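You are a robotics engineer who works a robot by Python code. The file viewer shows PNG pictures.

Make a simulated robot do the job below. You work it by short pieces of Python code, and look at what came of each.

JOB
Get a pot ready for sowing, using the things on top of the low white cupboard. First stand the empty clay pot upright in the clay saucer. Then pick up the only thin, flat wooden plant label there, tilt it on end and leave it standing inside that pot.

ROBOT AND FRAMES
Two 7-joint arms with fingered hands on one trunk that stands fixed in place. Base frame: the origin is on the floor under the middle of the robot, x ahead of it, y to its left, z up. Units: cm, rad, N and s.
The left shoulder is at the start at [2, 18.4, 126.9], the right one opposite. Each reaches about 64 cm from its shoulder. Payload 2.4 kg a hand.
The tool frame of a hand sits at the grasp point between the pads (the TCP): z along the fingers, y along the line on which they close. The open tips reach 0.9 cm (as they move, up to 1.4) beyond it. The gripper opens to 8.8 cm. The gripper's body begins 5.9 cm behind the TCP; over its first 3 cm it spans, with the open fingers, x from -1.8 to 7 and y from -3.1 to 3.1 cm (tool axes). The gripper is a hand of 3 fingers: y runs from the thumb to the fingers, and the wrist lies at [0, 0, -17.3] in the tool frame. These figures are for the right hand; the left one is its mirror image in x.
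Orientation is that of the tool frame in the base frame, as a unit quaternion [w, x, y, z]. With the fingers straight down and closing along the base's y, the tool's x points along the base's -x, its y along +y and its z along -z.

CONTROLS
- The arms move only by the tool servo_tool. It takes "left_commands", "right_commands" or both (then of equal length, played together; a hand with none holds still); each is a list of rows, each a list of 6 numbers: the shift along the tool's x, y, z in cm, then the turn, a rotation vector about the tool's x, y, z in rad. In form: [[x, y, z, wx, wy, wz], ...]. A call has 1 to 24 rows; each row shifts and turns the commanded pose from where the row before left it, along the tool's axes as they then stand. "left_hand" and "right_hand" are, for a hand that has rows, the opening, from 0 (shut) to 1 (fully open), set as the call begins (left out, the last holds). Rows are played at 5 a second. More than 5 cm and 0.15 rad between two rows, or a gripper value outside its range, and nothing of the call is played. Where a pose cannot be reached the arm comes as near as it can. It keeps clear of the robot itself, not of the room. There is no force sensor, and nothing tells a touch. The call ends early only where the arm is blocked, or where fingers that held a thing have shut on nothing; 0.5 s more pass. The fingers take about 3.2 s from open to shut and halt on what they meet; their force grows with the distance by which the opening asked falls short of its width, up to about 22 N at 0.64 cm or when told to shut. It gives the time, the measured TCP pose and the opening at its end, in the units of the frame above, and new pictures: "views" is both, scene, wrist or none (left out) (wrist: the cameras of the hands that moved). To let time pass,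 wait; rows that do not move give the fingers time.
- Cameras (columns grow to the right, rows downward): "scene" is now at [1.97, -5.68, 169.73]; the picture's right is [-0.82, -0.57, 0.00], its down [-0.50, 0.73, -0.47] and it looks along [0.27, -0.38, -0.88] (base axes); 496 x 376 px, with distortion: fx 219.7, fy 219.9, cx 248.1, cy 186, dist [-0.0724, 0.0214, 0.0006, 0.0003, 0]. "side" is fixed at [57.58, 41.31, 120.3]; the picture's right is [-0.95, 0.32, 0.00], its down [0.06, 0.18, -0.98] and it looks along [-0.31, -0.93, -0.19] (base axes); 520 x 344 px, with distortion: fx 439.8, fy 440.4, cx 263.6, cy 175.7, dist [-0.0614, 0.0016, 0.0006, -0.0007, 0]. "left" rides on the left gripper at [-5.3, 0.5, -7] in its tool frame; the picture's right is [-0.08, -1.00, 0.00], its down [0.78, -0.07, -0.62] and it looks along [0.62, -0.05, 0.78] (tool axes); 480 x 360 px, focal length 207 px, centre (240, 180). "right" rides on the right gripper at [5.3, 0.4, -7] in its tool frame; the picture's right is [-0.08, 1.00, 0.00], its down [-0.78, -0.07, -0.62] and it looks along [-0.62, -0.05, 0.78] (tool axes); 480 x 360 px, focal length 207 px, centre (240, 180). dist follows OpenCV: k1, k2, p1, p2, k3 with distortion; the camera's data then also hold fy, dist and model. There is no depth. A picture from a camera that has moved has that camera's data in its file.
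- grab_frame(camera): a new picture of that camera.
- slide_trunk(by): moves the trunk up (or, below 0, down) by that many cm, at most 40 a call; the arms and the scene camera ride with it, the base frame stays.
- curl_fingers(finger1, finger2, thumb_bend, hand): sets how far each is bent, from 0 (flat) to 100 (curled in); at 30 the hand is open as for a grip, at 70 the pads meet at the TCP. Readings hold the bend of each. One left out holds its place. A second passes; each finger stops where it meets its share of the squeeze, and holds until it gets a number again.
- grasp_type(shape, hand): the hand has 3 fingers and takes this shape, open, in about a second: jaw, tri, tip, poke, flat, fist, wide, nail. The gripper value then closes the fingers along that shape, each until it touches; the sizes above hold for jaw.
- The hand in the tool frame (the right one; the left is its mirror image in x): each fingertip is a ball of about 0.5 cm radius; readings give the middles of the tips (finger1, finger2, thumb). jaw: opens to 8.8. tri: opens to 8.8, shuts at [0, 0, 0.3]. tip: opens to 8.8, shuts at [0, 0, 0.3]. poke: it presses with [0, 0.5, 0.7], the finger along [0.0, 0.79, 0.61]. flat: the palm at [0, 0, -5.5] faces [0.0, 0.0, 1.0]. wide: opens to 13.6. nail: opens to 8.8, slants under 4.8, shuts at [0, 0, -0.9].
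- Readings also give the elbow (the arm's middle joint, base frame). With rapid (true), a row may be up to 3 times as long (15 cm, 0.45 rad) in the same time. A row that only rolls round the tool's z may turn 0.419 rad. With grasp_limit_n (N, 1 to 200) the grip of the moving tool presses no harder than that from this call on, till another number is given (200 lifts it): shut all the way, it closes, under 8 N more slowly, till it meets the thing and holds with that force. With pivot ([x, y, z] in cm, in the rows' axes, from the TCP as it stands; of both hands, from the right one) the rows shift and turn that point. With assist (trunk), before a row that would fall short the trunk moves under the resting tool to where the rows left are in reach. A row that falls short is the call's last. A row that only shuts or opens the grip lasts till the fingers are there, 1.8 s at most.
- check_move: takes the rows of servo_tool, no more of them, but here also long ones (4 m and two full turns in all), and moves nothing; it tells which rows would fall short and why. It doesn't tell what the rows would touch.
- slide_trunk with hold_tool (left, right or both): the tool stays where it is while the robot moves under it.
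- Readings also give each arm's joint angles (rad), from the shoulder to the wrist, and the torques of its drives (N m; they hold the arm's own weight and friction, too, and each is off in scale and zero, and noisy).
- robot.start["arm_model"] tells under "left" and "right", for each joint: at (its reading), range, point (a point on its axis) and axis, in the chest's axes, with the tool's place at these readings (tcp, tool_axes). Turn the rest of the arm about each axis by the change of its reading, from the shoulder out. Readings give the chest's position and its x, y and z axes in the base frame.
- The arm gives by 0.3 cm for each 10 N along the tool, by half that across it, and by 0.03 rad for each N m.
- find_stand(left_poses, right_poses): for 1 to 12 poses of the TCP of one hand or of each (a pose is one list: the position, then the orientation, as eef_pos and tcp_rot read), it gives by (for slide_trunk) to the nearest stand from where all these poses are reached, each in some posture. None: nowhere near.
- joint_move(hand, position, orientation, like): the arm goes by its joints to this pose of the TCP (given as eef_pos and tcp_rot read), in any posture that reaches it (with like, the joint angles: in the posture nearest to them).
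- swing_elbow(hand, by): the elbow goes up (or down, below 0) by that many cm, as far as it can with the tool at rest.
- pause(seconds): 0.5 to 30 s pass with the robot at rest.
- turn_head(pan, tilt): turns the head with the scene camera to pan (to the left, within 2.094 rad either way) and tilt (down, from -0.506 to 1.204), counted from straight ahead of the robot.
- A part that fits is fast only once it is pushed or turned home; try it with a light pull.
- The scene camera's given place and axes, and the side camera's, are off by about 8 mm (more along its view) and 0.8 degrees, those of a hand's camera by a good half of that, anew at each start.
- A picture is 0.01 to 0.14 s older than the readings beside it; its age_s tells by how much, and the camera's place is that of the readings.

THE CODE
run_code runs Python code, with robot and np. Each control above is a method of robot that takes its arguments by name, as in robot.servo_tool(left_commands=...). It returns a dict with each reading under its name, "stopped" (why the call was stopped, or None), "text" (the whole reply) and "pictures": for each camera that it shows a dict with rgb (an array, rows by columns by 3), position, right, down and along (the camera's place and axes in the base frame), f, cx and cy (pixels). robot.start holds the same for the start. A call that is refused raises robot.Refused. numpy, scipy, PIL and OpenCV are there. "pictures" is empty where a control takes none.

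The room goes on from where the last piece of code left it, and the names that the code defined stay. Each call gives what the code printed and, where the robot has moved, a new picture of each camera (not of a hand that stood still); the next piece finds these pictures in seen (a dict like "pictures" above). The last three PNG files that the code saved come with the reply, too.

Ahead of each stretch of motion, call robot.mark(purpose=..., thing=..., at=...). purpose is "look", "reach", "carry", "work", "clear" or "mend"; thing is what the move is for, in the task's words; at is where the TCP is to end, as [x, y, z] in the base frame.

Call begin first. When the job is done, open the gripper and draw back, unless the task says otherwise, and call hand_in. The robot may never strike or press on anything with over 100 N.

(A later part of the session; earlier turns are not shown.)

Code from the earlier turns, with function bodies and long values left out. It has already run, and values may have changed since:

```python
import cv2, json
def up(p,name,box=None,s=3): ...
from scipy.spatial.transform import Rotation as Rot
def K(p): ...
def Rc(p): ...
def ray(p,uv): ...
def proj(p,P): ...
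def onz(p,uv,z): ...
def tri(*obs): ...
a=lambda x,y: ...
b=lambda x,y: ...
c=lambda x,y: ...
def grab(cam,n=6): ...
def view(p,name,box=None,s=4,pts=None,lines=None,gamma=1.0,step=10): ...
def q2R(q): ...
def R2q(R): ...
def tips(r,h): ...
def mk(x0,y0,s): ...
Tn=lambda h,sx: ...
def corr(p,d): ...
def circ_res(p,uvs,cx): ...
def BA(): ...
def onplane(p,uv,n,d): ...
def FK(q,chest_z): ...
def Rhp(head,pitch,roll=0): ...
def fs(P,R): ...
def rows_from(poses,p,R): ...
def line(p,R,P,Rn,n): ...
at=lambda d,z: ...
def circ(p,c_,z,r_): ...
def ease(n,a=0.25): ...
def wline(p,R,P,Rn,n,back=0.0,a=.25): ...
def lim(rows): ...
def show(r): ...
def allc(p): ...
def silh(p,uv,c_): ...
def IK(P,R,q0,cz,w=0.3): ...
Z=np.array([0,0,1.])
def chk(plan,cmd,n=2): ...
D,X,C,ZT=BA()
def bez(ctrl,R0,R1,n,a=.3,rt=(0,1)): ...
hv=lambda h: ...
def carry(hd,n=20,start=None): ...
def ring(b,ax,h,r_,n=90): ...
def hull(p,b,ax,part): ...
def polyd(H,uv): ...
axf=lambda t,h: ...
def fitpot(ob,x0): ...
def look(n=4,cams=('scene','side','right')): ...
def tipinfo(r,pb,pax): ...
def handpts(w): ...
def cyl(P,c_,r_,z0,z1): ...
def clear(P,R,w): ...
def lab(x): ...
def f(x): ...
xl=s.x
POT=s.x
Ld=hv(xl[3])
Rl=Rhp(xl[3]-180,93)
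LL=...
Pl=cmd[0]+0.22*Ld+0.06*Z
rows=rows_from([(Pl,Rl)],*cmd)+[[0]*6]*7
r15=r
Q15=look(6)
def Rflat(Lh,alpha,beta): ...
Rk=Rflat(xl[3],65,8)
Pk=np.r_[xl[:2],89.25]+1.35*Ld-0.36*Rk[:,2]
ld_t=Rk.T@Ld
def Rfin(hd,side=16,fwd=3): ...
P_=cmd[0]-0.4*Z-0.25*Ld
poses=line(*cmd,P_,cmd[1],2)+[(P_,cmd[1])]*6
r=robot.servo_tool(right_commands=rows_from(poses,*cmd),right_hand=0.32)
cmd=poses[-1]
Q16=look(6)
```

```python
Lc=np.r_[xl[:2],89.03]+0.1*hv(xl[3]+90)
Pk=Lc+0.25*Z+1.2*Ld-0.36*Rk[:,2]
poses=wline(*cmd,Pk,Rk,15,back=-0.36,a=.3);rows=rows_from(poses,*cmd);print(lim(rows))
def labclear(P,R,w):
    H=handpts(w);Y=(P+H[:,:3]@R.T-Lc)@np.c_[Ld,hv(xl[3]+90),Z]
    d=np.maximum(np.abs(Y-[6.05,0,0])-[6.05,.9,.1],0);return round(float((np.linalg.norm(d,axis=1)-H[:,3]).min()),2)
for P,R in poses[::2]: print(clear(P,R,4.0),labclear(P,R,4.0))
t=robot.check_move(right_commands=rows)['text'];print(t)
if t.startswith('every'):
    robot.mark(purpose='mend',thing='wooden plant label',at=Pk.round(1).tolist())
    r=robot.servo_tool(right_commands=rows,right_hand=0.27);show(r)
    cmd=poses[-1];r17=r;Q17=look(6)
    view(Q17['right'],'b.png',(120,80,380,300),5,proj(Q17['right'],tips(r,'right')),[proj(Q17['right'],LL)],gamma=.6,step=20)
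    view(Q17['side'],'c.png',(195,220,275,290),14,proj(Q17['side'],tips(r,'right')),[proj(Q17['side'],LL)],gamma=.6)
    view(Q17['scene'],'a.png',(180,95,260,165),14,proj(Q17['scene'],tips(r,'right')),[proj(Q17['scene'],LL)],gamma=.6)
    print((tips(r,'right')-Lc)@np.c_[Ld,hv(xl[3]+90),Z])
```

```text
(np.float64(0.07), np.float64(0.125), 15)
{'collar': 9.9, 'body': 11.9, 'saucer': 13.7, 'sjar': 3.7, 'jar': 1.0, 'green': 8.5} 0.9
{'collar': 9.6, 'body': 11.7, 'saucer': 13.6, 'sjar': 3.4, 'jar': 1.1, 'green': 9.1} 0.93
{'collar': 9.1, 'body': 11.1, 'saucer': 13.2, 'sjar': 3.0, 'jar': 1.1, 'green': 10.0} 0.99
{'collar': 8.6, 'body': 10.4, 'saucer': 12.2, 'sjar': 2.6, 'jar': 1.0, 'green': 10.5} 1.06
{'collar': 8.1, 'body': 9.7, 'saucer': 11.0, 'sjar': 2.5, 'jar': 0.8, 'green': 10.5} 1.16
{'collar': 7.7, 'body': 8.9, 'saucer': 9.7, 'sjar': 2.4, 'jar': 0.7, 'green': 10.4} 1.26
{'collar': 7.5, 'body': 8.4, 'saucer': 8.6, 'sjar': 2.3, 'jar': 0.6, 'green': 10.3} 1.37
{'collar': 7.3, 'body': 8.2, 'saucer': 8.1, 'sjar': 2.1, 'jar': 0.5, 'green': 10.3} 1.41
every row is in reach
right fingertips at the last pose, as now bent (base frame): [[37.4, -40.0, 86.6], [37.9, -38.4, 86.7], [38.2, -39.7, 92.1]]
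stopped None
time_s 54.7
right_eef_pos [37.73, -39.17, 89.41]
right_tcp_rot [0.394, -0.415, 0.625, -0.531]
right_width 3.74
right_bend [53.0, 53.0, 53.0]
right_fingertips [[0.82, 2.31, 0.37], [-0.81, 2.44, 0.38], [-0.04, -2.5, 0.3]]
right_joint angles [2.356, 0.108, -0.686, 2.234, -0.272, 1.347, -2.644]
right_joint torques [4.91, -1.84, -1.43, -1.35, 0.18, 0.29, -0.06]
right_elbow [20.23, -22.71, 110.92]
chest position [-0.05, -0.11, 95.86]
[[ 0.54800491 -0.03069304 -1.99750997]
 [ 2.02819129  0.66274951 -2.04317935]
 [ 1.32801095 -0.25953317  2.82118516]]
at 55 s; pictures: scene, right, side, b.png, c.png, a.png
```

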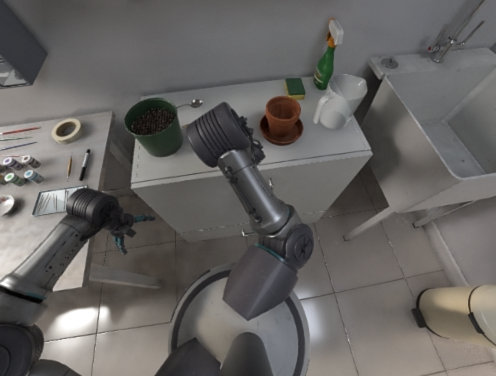

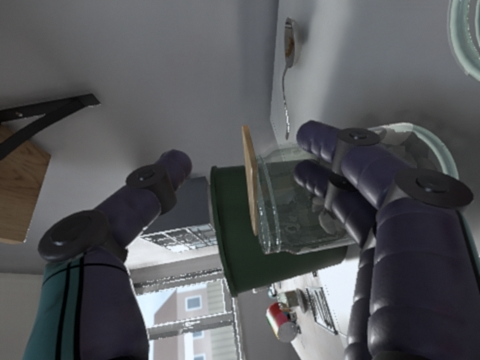

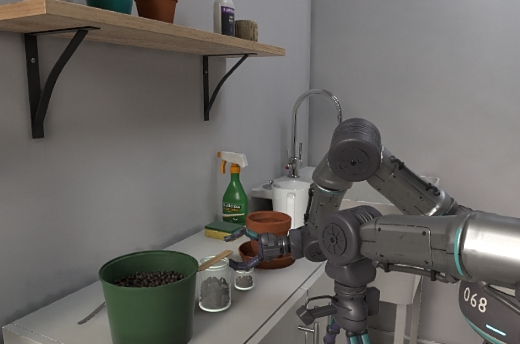

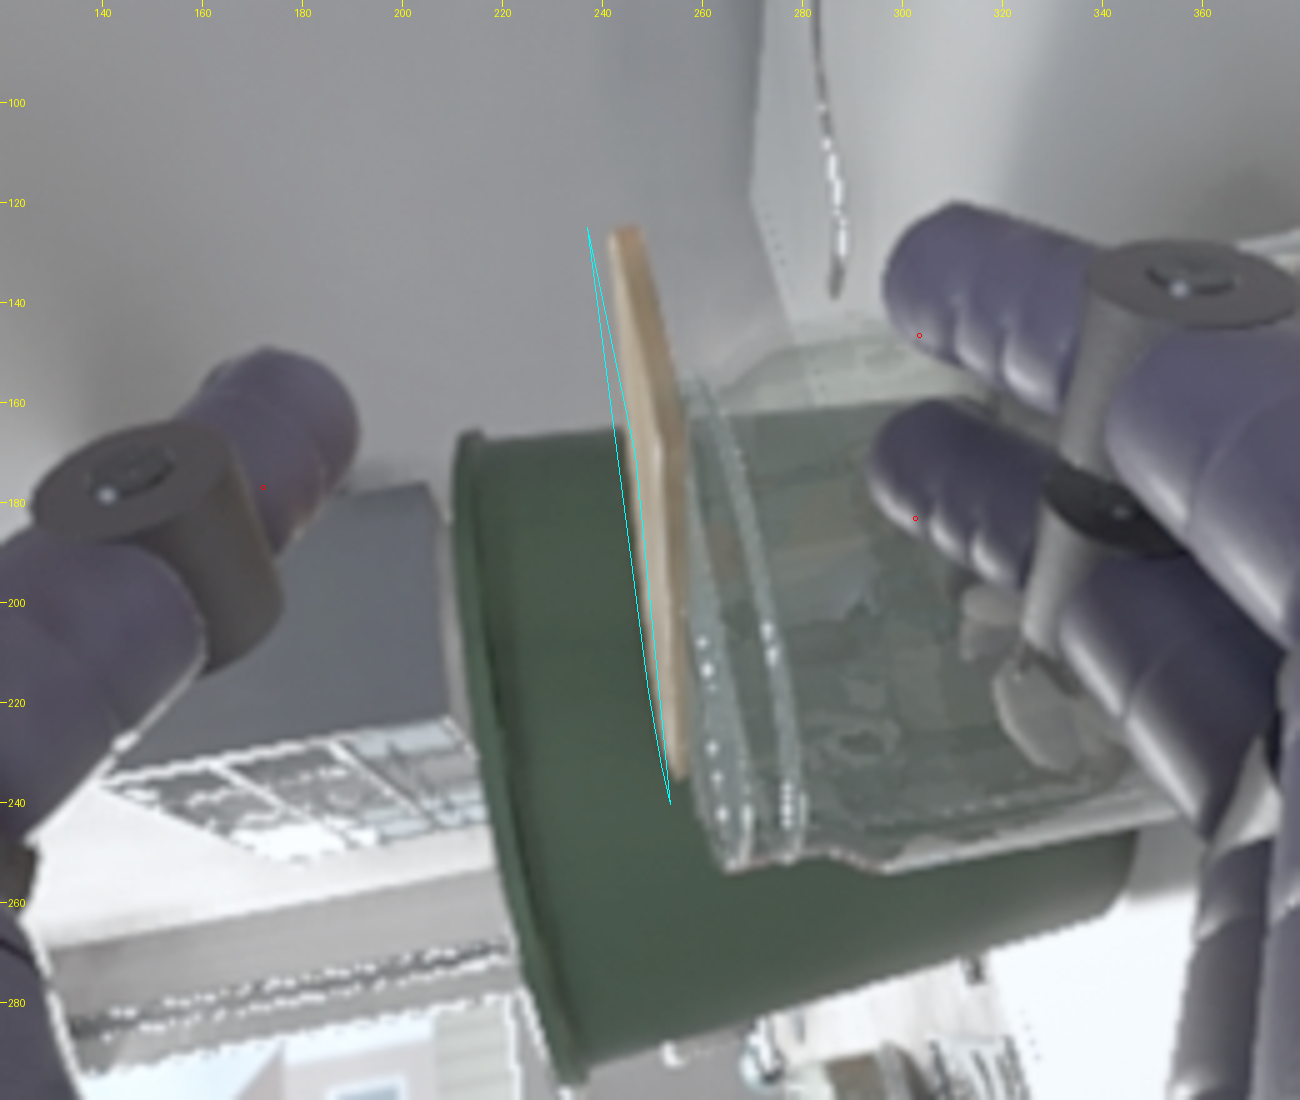

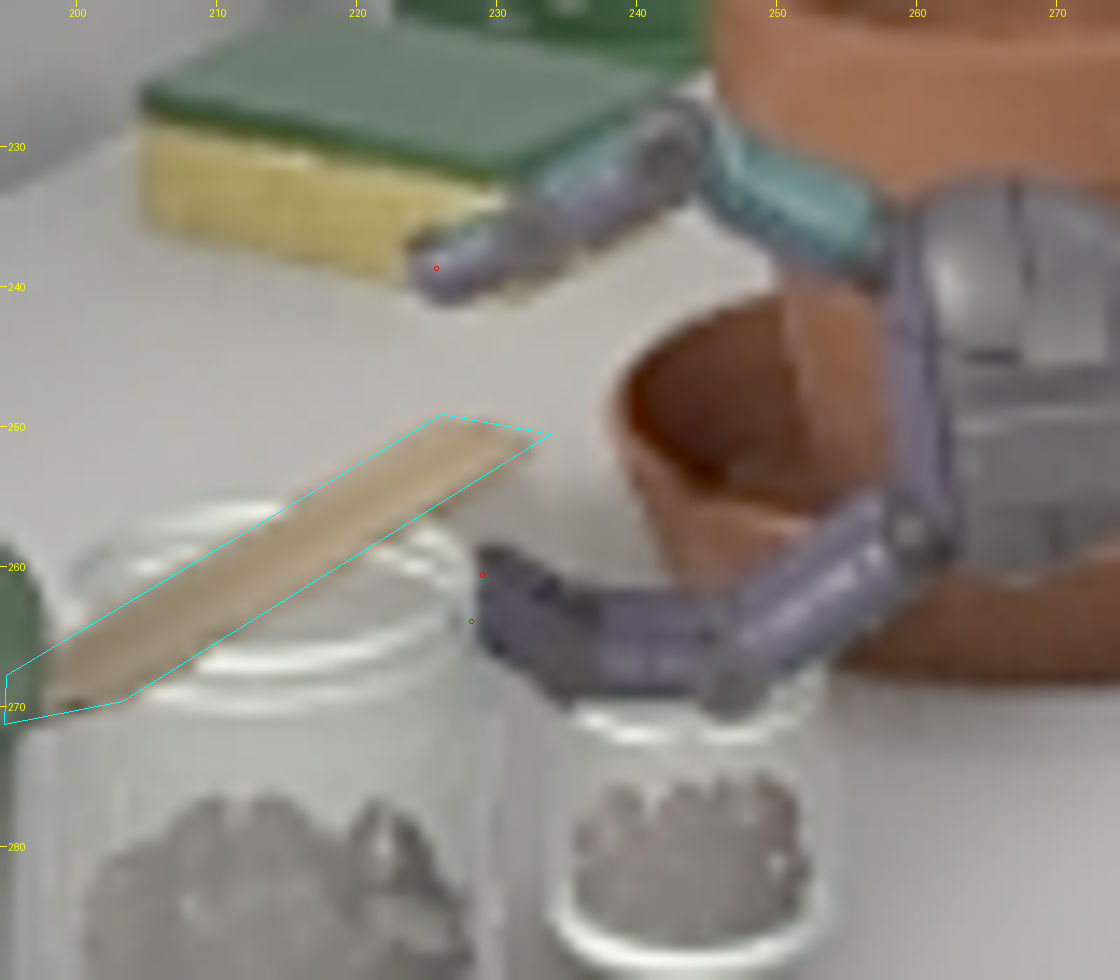

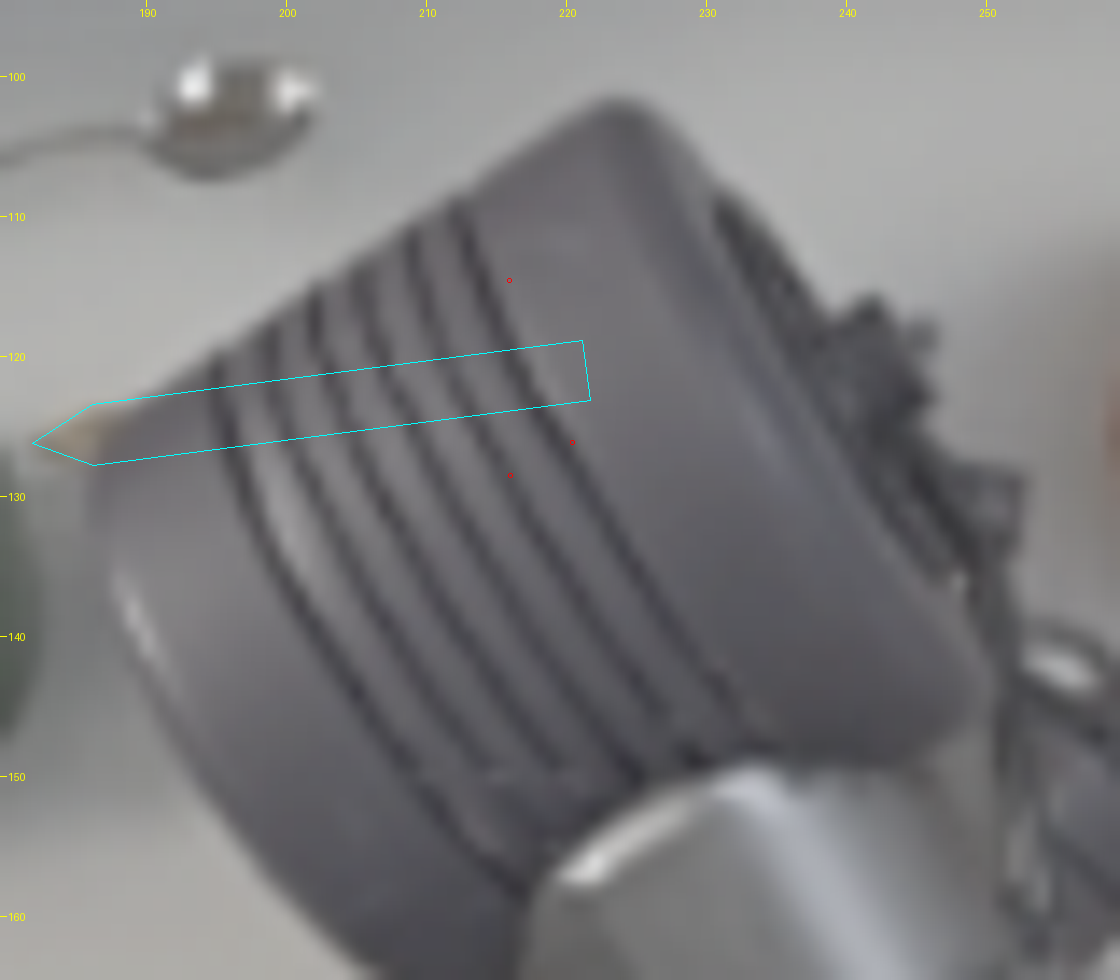

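```python
CT=corr({'position':np.array([5.27,.43,-7.0]),'right':np.array([-.084,.9965,0]),'down':np.array([-.781,-.066,-.621]),'along':np.array([-.619,-.052,.784]),'f':206.7,'cx':240.,'cy':180.},D['right'])
m4=mk(120,80,5)
def labfull(b,d,n,up):
    pts=[]
    for sg in(1,-1):
        for a_ in np.linspace(0,np.pi/2,5): pts.append((.35-.35*np.cos(a_),sg*(.55+.35*np.sin(a_))))
        pts.append((10.7,sg*.9))
    pts.append((12.0,0))
    return np.array([b+d*s_+n*l+up*t for s_,l in pts for t in(-.11,.11)])
B0=cmd[1].T@(Lc+.1*Ld-cmd[0]);dT=cmd[1].T@Ld;nT=cmd[1].T@hv(xl[3]+90);uT=cmd[1].T@Z
def hh(P,cam=CT):
    q=proj(cam,P);return q[cv2.convexHull(q.astype(np.float32),returnPoints=False)[:,0]]
H=hh(labfull(B0,dT,nT,uT))
tp=np.array([[.8,2.38,.36],[-.8,2.38,.36],[0,-2.5,.33]])
nc=[B0+dT*.1+nT*.8+uT*.11]
view(Q17['right'],'b.png',(150,100,350,270),7,proj(CT,np.vstack([tp,nc])),[np.vstack([H,H[:1]]),proj(CT,(ring(np.r_[41.53,-35.92,88.9],Z,0,2.85)-cmd[0])@cmd[1])],gamma=.6,step=20)
print(((np.array([[.8,.5,.38],[-.8,.5,.38],[0,-.6,.33]])-B0)@np.c_[dT,nT,uT]).round(2))
```

```text
[[ 0.38 -0.28 -0.29]
 [ 1.83  0.39 -0.2 ]
 [ 1.09 -0.06  0.85]]
at 55 s; pictures: b.png
```

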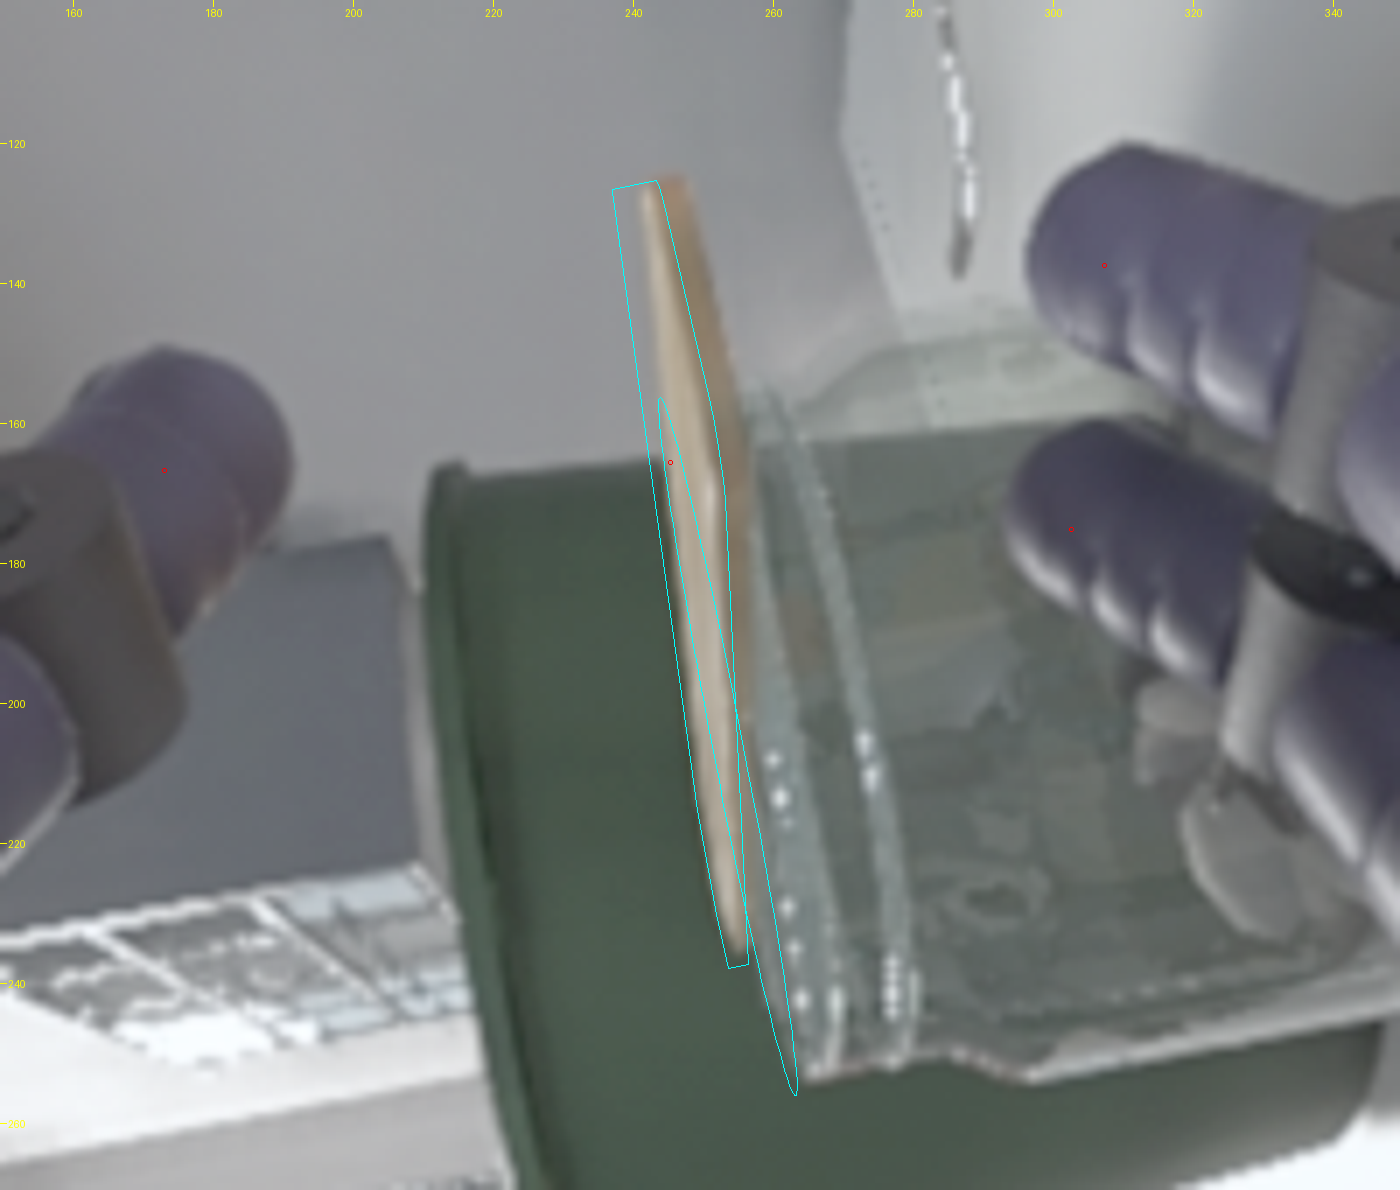

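```python
P_=cmd[0]+0.28*Ld-0.12*Z-0.08*hv(xl[3]+90)
poses=line(*cmd,P_,cmd[1],4)+[(P_,cmd[1])]*6
robot.mark(purpose='mend',thing='wooden plant label',at=P_.round(1).tolist())
r=robot.servo_tool(right_commands=rows_from(poses,*cmd),right_hand=0.0,grasp_limit_n=6);show(r)
cmd=poses[-1];r18=r;Q18=look(6)
view(Q18['right'],'b.png',(150,100,350,270),7,proj(CT,r['right_fingertips']),gamma=.6,step=20)
view(Q18['side'],'c.png',(190,220,270,290),14,proj(Q18['side'],tips(r,'right')),[proj(Q18['side'],LL)],gamma=.6)
```

```text
stopped None
time_s 58.0
right_eef_pos [37.91, -39.16, 89.31]
right_tcp_rot [0.394, -0.415, 0.625, -0.531]
right_width 0.0
right_bend [71.0, 70.0, 70.0]
right_fingertips [[0.78, 0.43, 0.45], [-0.84, 0.49, 0.36], [-0.01, -0.45, 0.29]]
right_joint angles [2.349, 0.106, -0.679, 2.227, -0.264, 1.344, -2.644]
right_joint torques [5.38, -1.69, -1.21, -1.08, 0.18, 0.22, -0.02]
right_elbow [20.15, -22.61, 110.91]
chest position [-0.04, -0.11, 95.86]
at 58 s; pictures: scene, right, side, b.png, c.png
```

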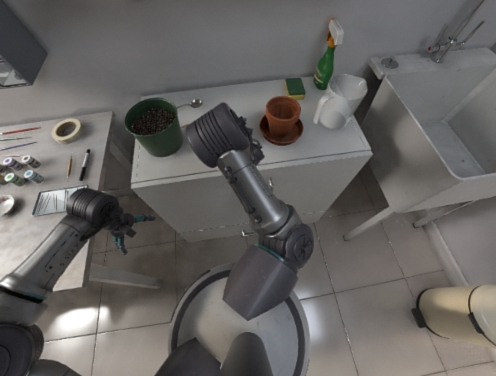

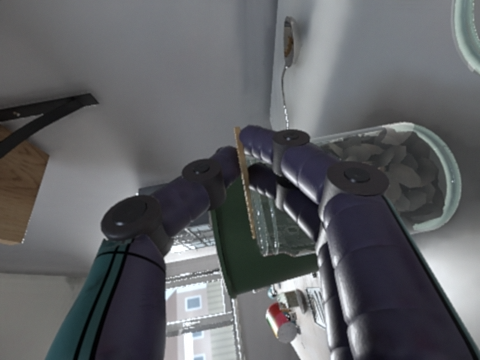

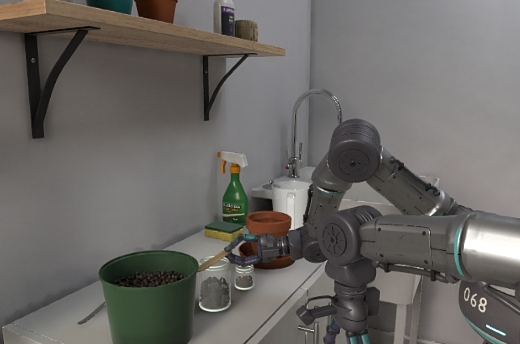

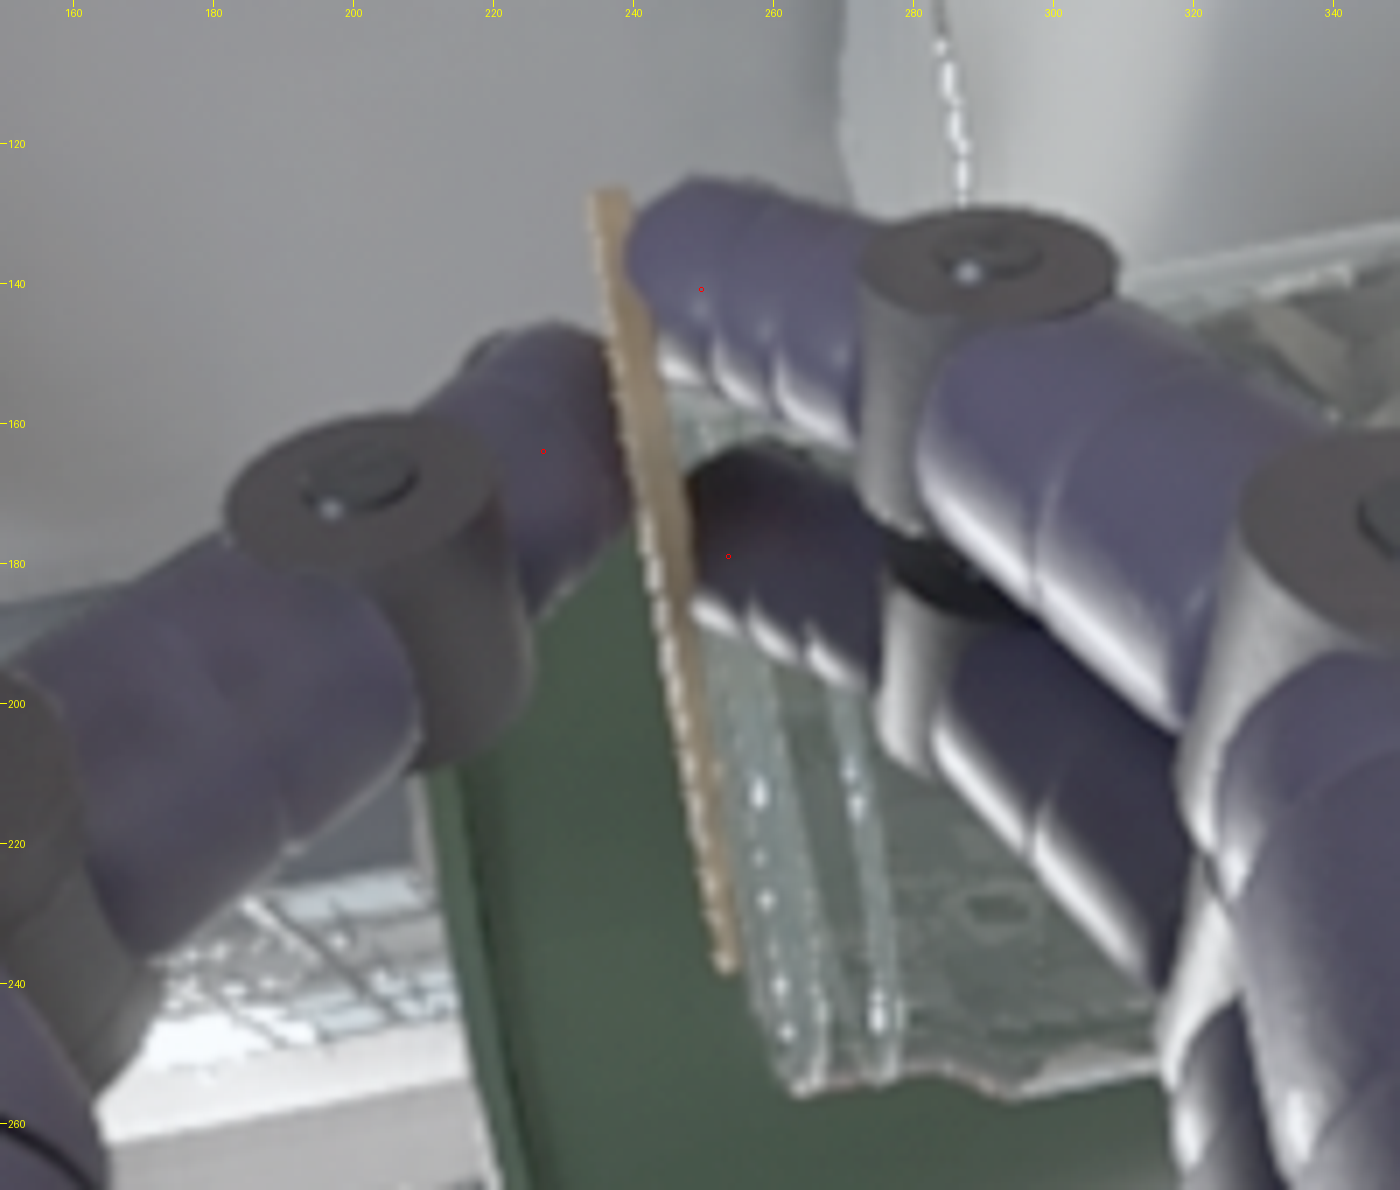

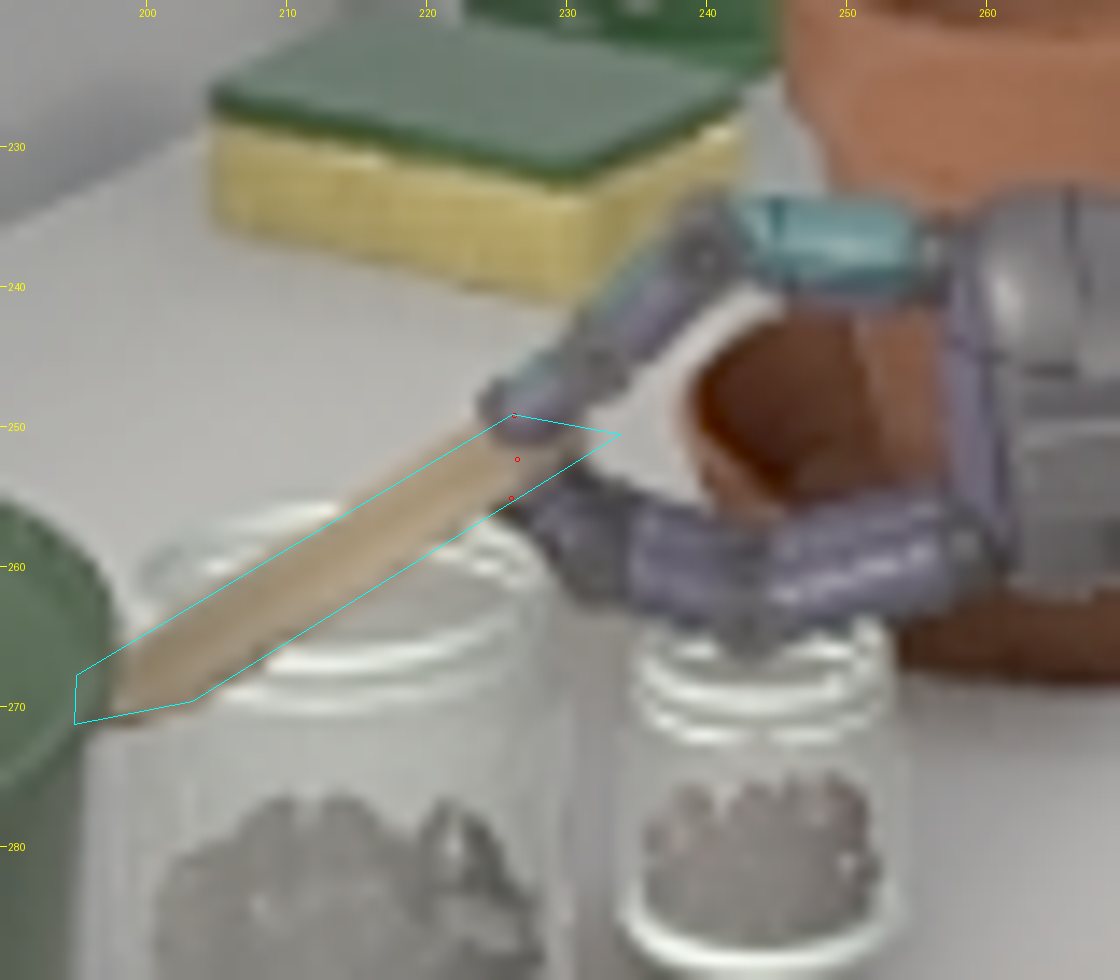

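```python
ld_t=np.array([-.906,0,.423]);tip_t=np.array([0,0,.36])+10.65*ld_t
lift=wline(*cmd,cmd[0]+1.6*Z,cmd[1],4)
def plan_carry(start,hd,n=20,side=12):
    Rf=Rfin(hd,side,3);d=Rf@ld_t;o=-d*np.array([1,1,0]);o/=np.linalg.norm(o)
    tipF=np.r_[POT[:2],81.9]+1.3*o;tipA=np.r_[POT[:2],90.0]+0.8*o
    t0=start[0]+start[1]@tip_t
    tp=bez([t0,t0+np.array([-3,-3,3.5]),tipA+np.array([2,2,5]),tipA+4.5*Z,tipA],start[1],Rf,n,rt=(0.03,.9))
    return [(T_-R@tip_t,R) for T_,R in tp],(tipF-Rf@tip_t,Rf)
for hd in [-45,-55,-65]:
    cp,fin=plan_carry(lift[-1],hd,19)
    pl=[lift[-1]]+cp+line(*cp[-1],*fin,3)+[(fin[0]-4*fin[1][:,2]+4*Z,fin[1])]
    print(hd,lim(rows_from(cp,*lift[-1])),clear(*fin,2.5),robot.check_move(right_commands=rows_from(pl,*cmd))['text'].split('\n')[0])
cp,fin=plan_carry(lift[-1],-55,19)
for P,R in cp: print(P.round(1),(P+R@tip_t).round(1),np.linalg.norm((P+R@tip_t)[:2]-POT[:2]).round(1))
robot.mark(purpose='carry',thing='wooden plant label',at=fin[0].round(1).tolist())
r=robot.servo_tool(right_commands=rows_from(lift,*cmd));show(r)
cmd=lift[-1];r19=r;Q19=look(4)
view(Q19['right'],'b.png',(150,100,350,270),5,gamma=.6,step=20)
view(Q19['side'],'c.png',(190,220,270,290),12,gamma=.6)
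```

```text
-45 (np.float64(2.45), np.float64(0.138), 19) {'collar': 0.1, 'body': 2.7, 'saucer': 8.4, 'sjar': 10.8, 'jar': 16.6, 'green': 25.7} every row is in reach
-55 (np.float64(2.45), np.float64(0.137), 19) {'collar': 0.1, 'body': 2.7, 'saucer': 8.4, 'sjar': 10.7, 'jar': 16.3, 'green': 24.8} every row is in reach
-65 (np.float64(2.44), np.float64(0.137), 19) {'collar': 0.1, 'body': 2.7, 'saucer': 8.4, 'sjar': 10.4, 'jar': 15.5, 'green': 22.2} every row is in reach
[ 37.6 -39.4  91.1] [ 45.5 -32.   91.1] 31.2
[ 37.  -40.   91.8] [ 44.9 -32.6  91.5] 30.4
[ 36.3 -40.9  93.2] [ 44.1 -33.5  91.9] 29.2
[ 35.3 -42.   94.7] [ 42.9 -34.8  92.4] 27.5
[ 34.2 -43.3  96.5] [ 41.5 -36.3  92.8] 25.4
[ 33.1 -44.6  98.2] [ 40.  -37.9  93.2] 23.2
[ 32.2 -45.7  99.7] [ 38.5 -39.6  93.5] 21.0
[ 31.4 -46.8 101.1] [ 37.  -41.2  93.7] 18.7
[ 30.7 -47.7 102.3] [ 35.5 -42.9  93.9] 16.5
[ 30.1 -48.6 103.3] [ 34.  -44.6  94. ] 14.2
[ 29.6 -49.4 104. ] [ 32.5 -46.2  94.1] 12.0
[ 29.1 -50.1 104.5] [ 30.9 -47.9  94.1] 9.7
[ 28.7 -50.9 104.7] [ 29.4 -49.5  94. ] 7.5
[ 28.3 -51.5 104.6] [ 27.9 -51.2  93.8] 5.2
[ 27.9 -52.1 104. ] [ 26.5 -52.7  93.3] 3.2
[ 27.5 -52.7 103.1] [ 25.5 -53.8  92.5] 1.7
[ 26.9 -53.3 102. ] [ 25.  -54.4  91.4] 1.0
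[ 26.8 -53.4 101.1] [ 24.9 -54.5  90.5] 0.8
[ 26.8 -53.4 100.6] [ 24.8 -54.5  90. ] 0.8
stopped None
time_s 59.1
right_eef_pos [37.7, -39.21, 90.86]
right_tcp_rot [0.394, -0.415, 0.625, -0.531]
right_width 0.0
right_bend [71.0, 70.0, 70.0]
right_fingertips [[0.78, 0.43, 0.45], [-0.84, 0.49, 0.36], [-0.01, -0.45, 0.29]]
right_joint angles [2.405, 0.075, -0.709, 2.241, -0.295, 1.3, -2.62]
right_joint torques [5.52, -2.05, -1.34, -1.09, 0.16, 0.17, 0.0]
right_elbow [19.65, -21.95, 111.97]
chest position [-0.05, -0.1, 95.86]
at 59 s; pictures: scene, right, side, b.png, c.png
```

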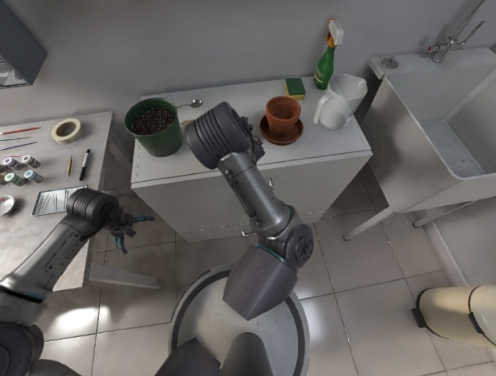

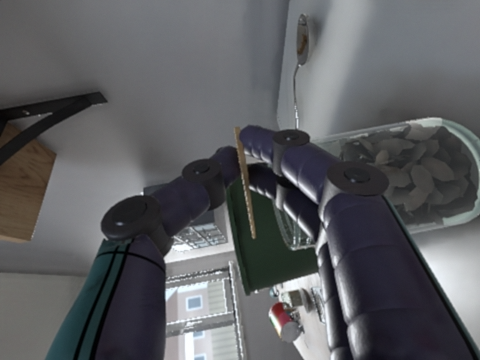

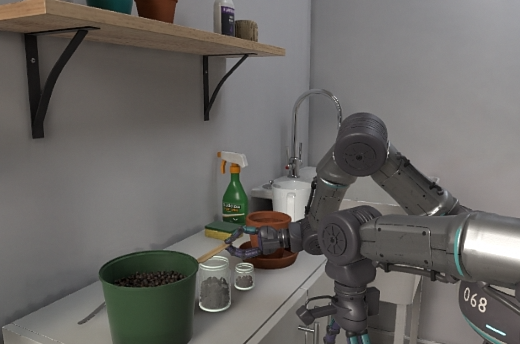

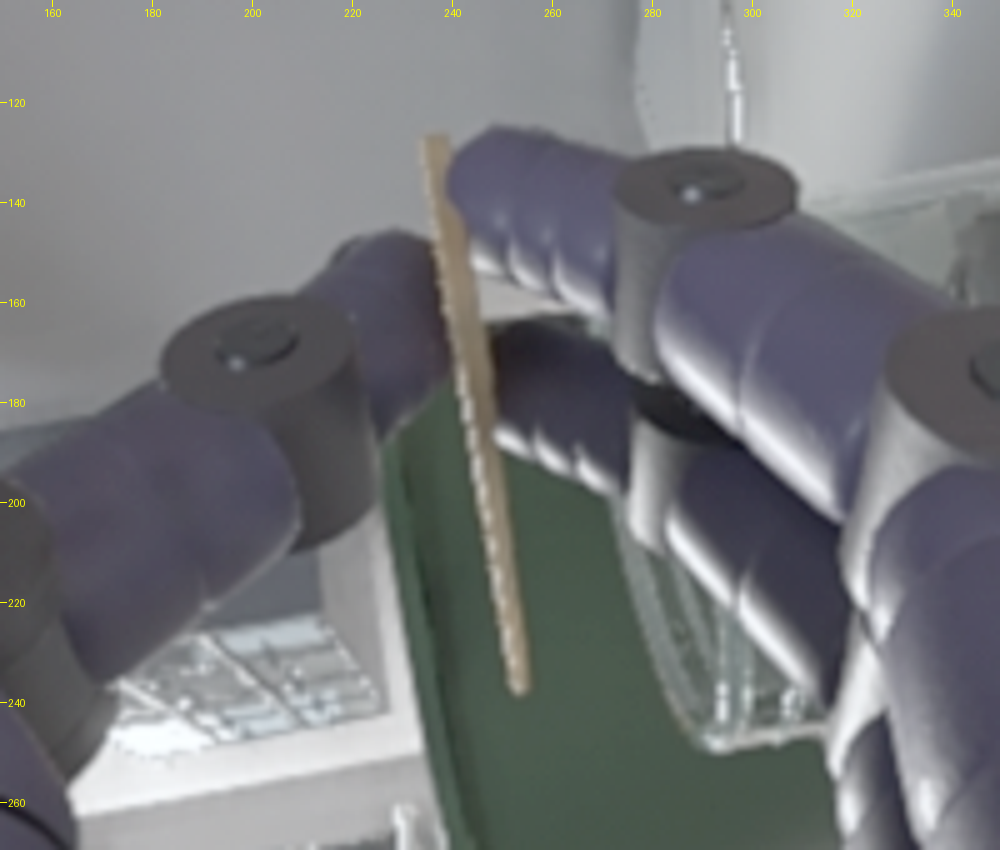

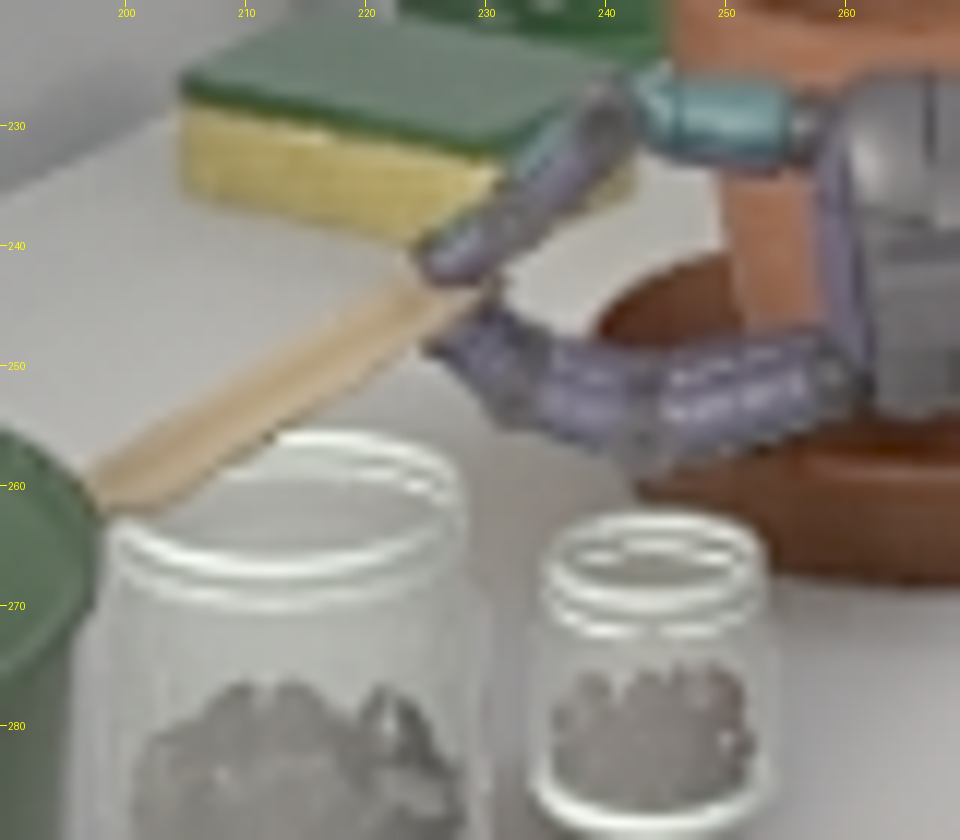

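```python
cp,fin=plan_carry(cmd,-55,22)
rows=rows_from(cp,*cmd)
t=robot.check_move(right_commands=rows+rows_from(line(*cp[-1],*fin,2),*cp[-1]))['text'];print(t)
if t.startswith('every'):
    r=robot.servo_tool(right_commands=rows);show(r)
    cmd=cp[-1];r20=r;Q20=look(4)
    LF=cmd[0]+labfull(tip_t-12*ld_t,ld_t,np.cross([0,1,0],ld_t),np.array([0,1.,0]))@cmd[1].T
    cl=lambda H:np.vstack([H,H[:1]])
    view(Q20['right'],'b.png',None,3,None,[proj(CT,(ring(np.r_[POT[:2],z],Z,0,r_)-cmd[0])@cmd[1]) for z,r_ in [(90.85,5.4),(81.75,2.85)]],gamma=.6,step=20)
    view(Q20['side'],'c.png',(215,140,335,270),8,None,[cl(hh(LF,Q20['side']))],gamma=.6)
    view(Q20['scene'],'a.png',(230,50,330,160),9,None,[cl(hh(LF,Q20['scene']))],gamma=.6)
```

```text
every row is in reach
right fingertips at the last pose, as now bent (base frame): [[27.4, -54.1, 93.1], [26.6, -53.6, 91.8], [27.7, -53.3, 92.3]]
stopped None
time_s 63.8
right_eef_pos [26.79, -53.47, 100.76]
right_tcp_rot [0.317, 0.781, -0.347, 0.411]
right_width 0.0
right_bend [71.0, 70.0, 70.0]
right_fingertips [[0.85, 0.42, 0.35], [-0.84, 0.49, 0.36], [-0.01, -0.45, 0.29]]
right_joint angles [2.171, -0.129, -1.602, 1.929, -1.192, 0.766, -2.998]
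right_joint torques [5.61, -1.32, -2.97, -1.73, 0.13, -0.05, 0.03]
right_elbow [21.69, -17.78, 109.54]
chest position [-0.03, -0.12, 95.92]
at 64 s; pictures: scene, right, side, b.png, c.png, a.png
```

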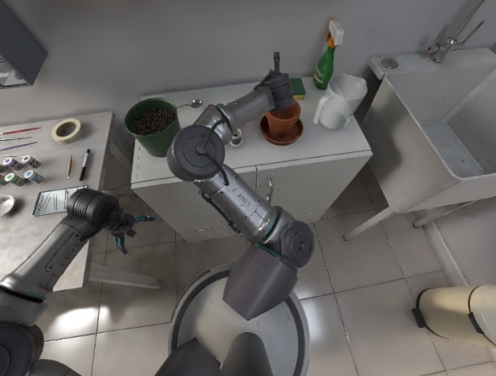

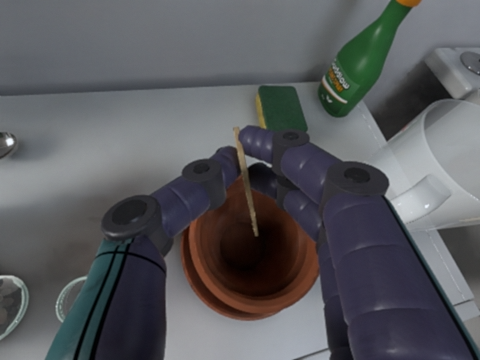

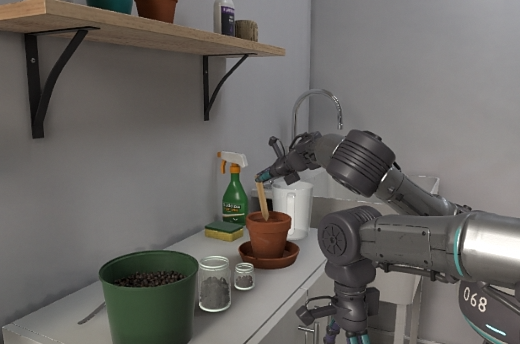

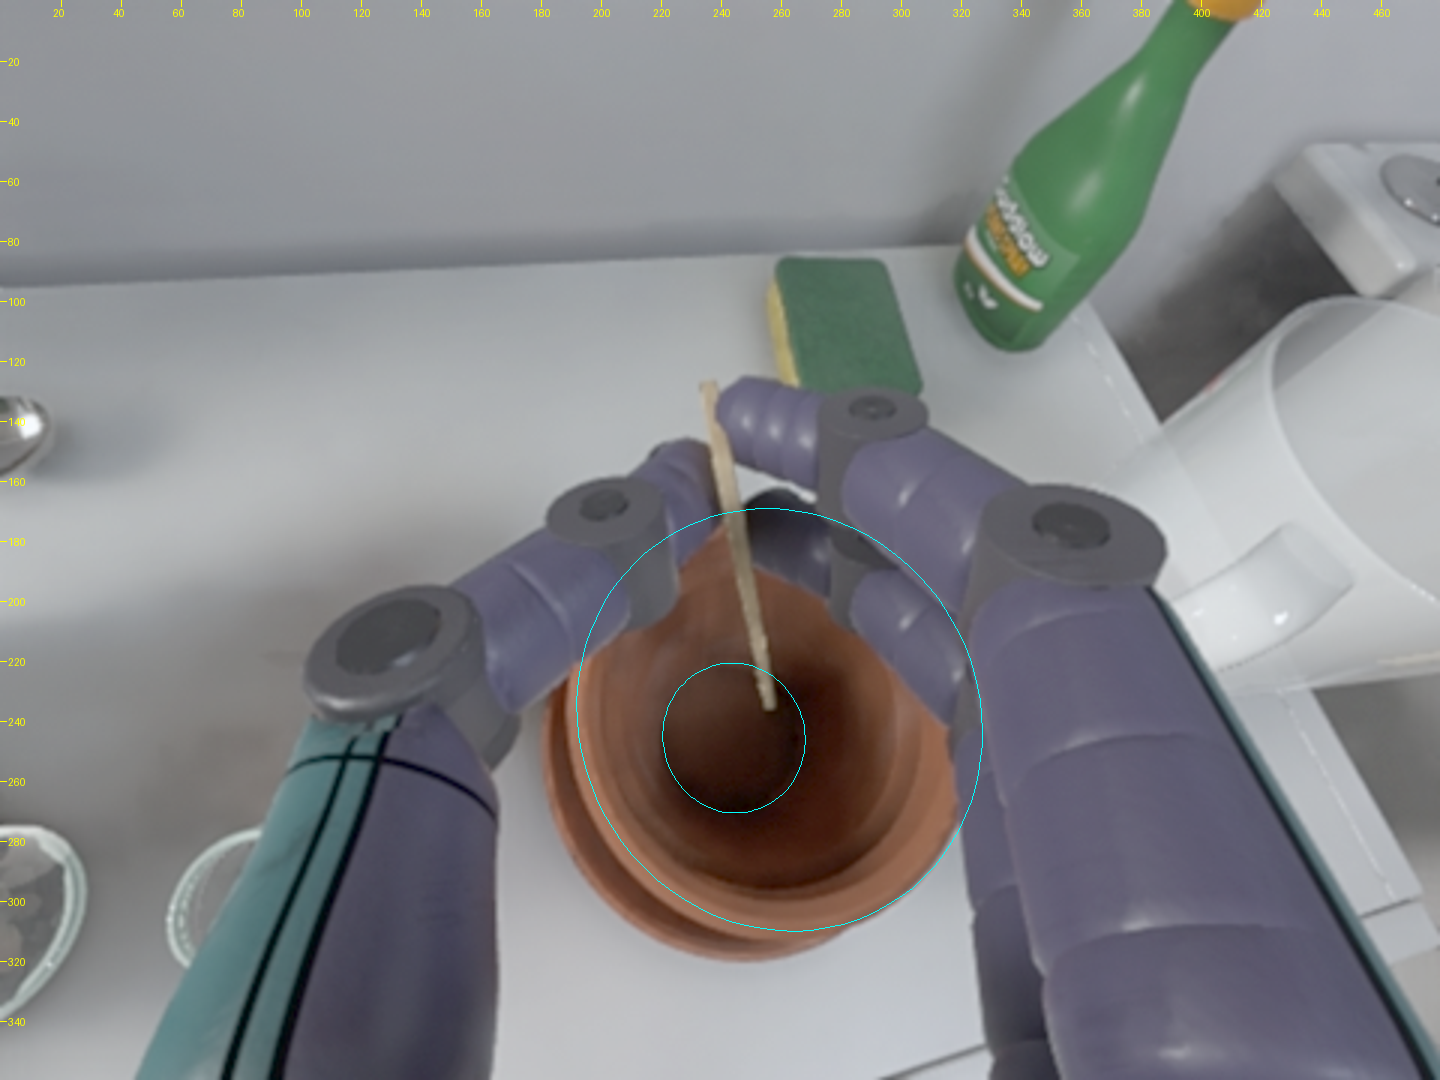

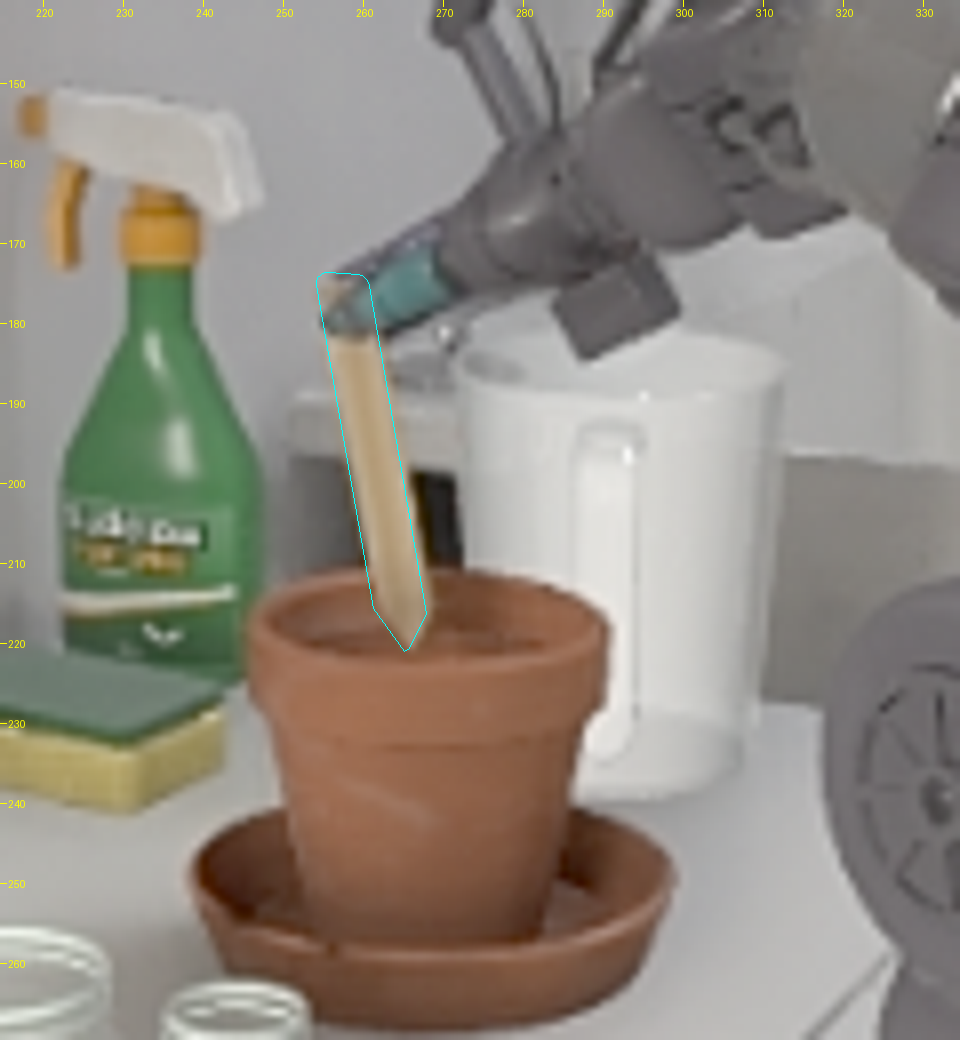

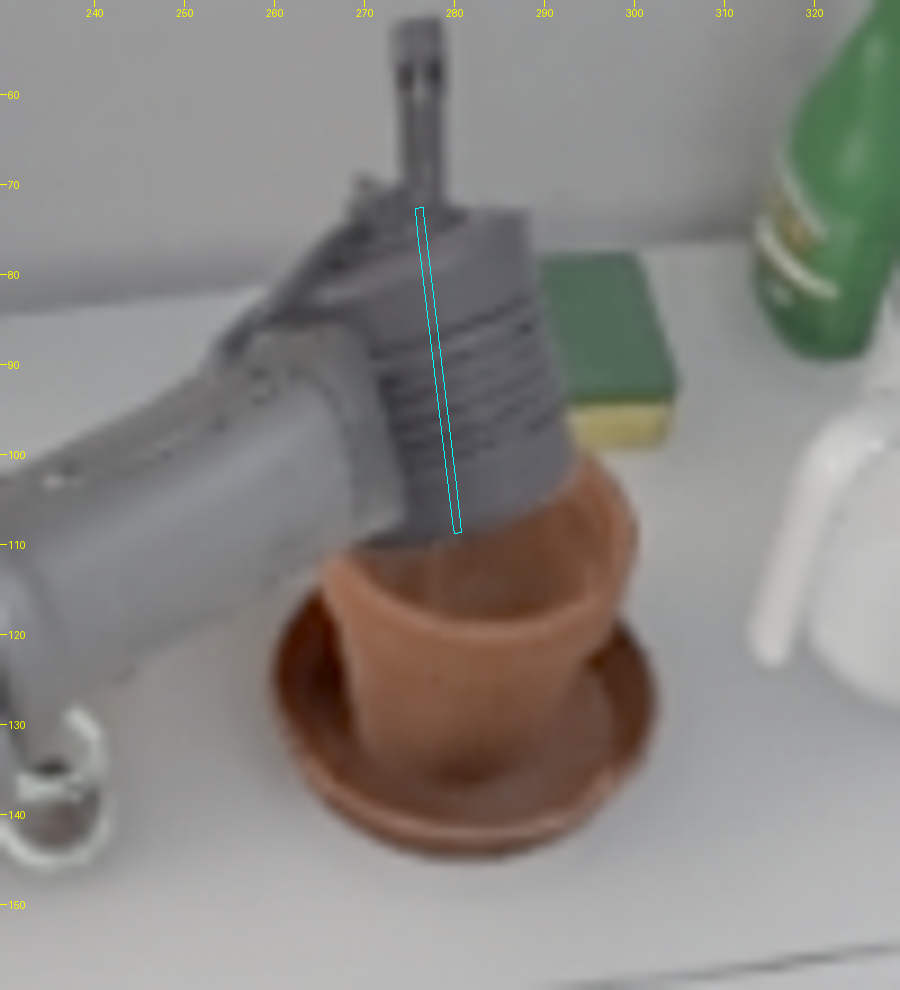

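```python
Rf=fin[1];d=Rf@ld_t;o=-d*np.array([1,1,0]);o/=np.linalg.norm(o)
Pf=fin[0]+0.35*o-0.17*Z
poses=wline(*cmd,Pf,Rf,11,a=.4);rows=rows_from(poses,*cmd)
t=robot.check_move(right_commands=rows)['text'];print(t,Pf,Pf+Rf@tip_t)
if t.startswith('every'):
    robot.mark(purpose='carry',thing='wooden plant label',at=Pf.round(1).tolist())
    r=robot.servo_tool(right_commands=rows);show(r)
    cmd=poses[-1];r21=r;Q21=look(4)
    view(Q21['right'],'b.png',None,3,None,[proj(CT,(ring(np.r_[POT[:2],z],Z,0,r_)-cmd[0])@cmd[1]) for z,r_ in [(90.85,5.4),(81.75,2.85)]],gamma=.5,step=20)
    view(Q21['side'],'c.png',(225,170,325,270),10,gamma=.6)
```

```text
every row is in reach
right fingertips at the last pose, as now bent (base frame): [[27.7, -53.9, 93.0], [26.9, -53.5, 91.6], [28.0, -53.2, 92.1]] [ 27.60849061 -53.10770158  92.29734787] [ 25.63410518 -54.2040459   81.73      ]
stopped None
time_s 66.5
right_eef_pos [27.55, -53.13, 92.47]
right_tcp_rot [0.316, 0.781, -0.347, 0.412]
right_width 0.0
right_bend [71.0, 70.0, 70.0]
right_fingertips [[0.85, 0.42, 0.35], [-0.84, 0.49, 0.36], [-0.01, -0.45, 0.29]]
right_joint angles [1.658, -0.117, -1.695, 2.061, -0.773, 1.014, -2.939]
right_joint torques [5.47, -0.21, -2.62, -0.13, 0.17, -0.11, -0.03]
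right_elbow [25.99, -18.44, 98.34]
chest position [-0.03, 0.02, 96.04]
at 66 s; pictures: scene, right, side, b.png, c.png
```

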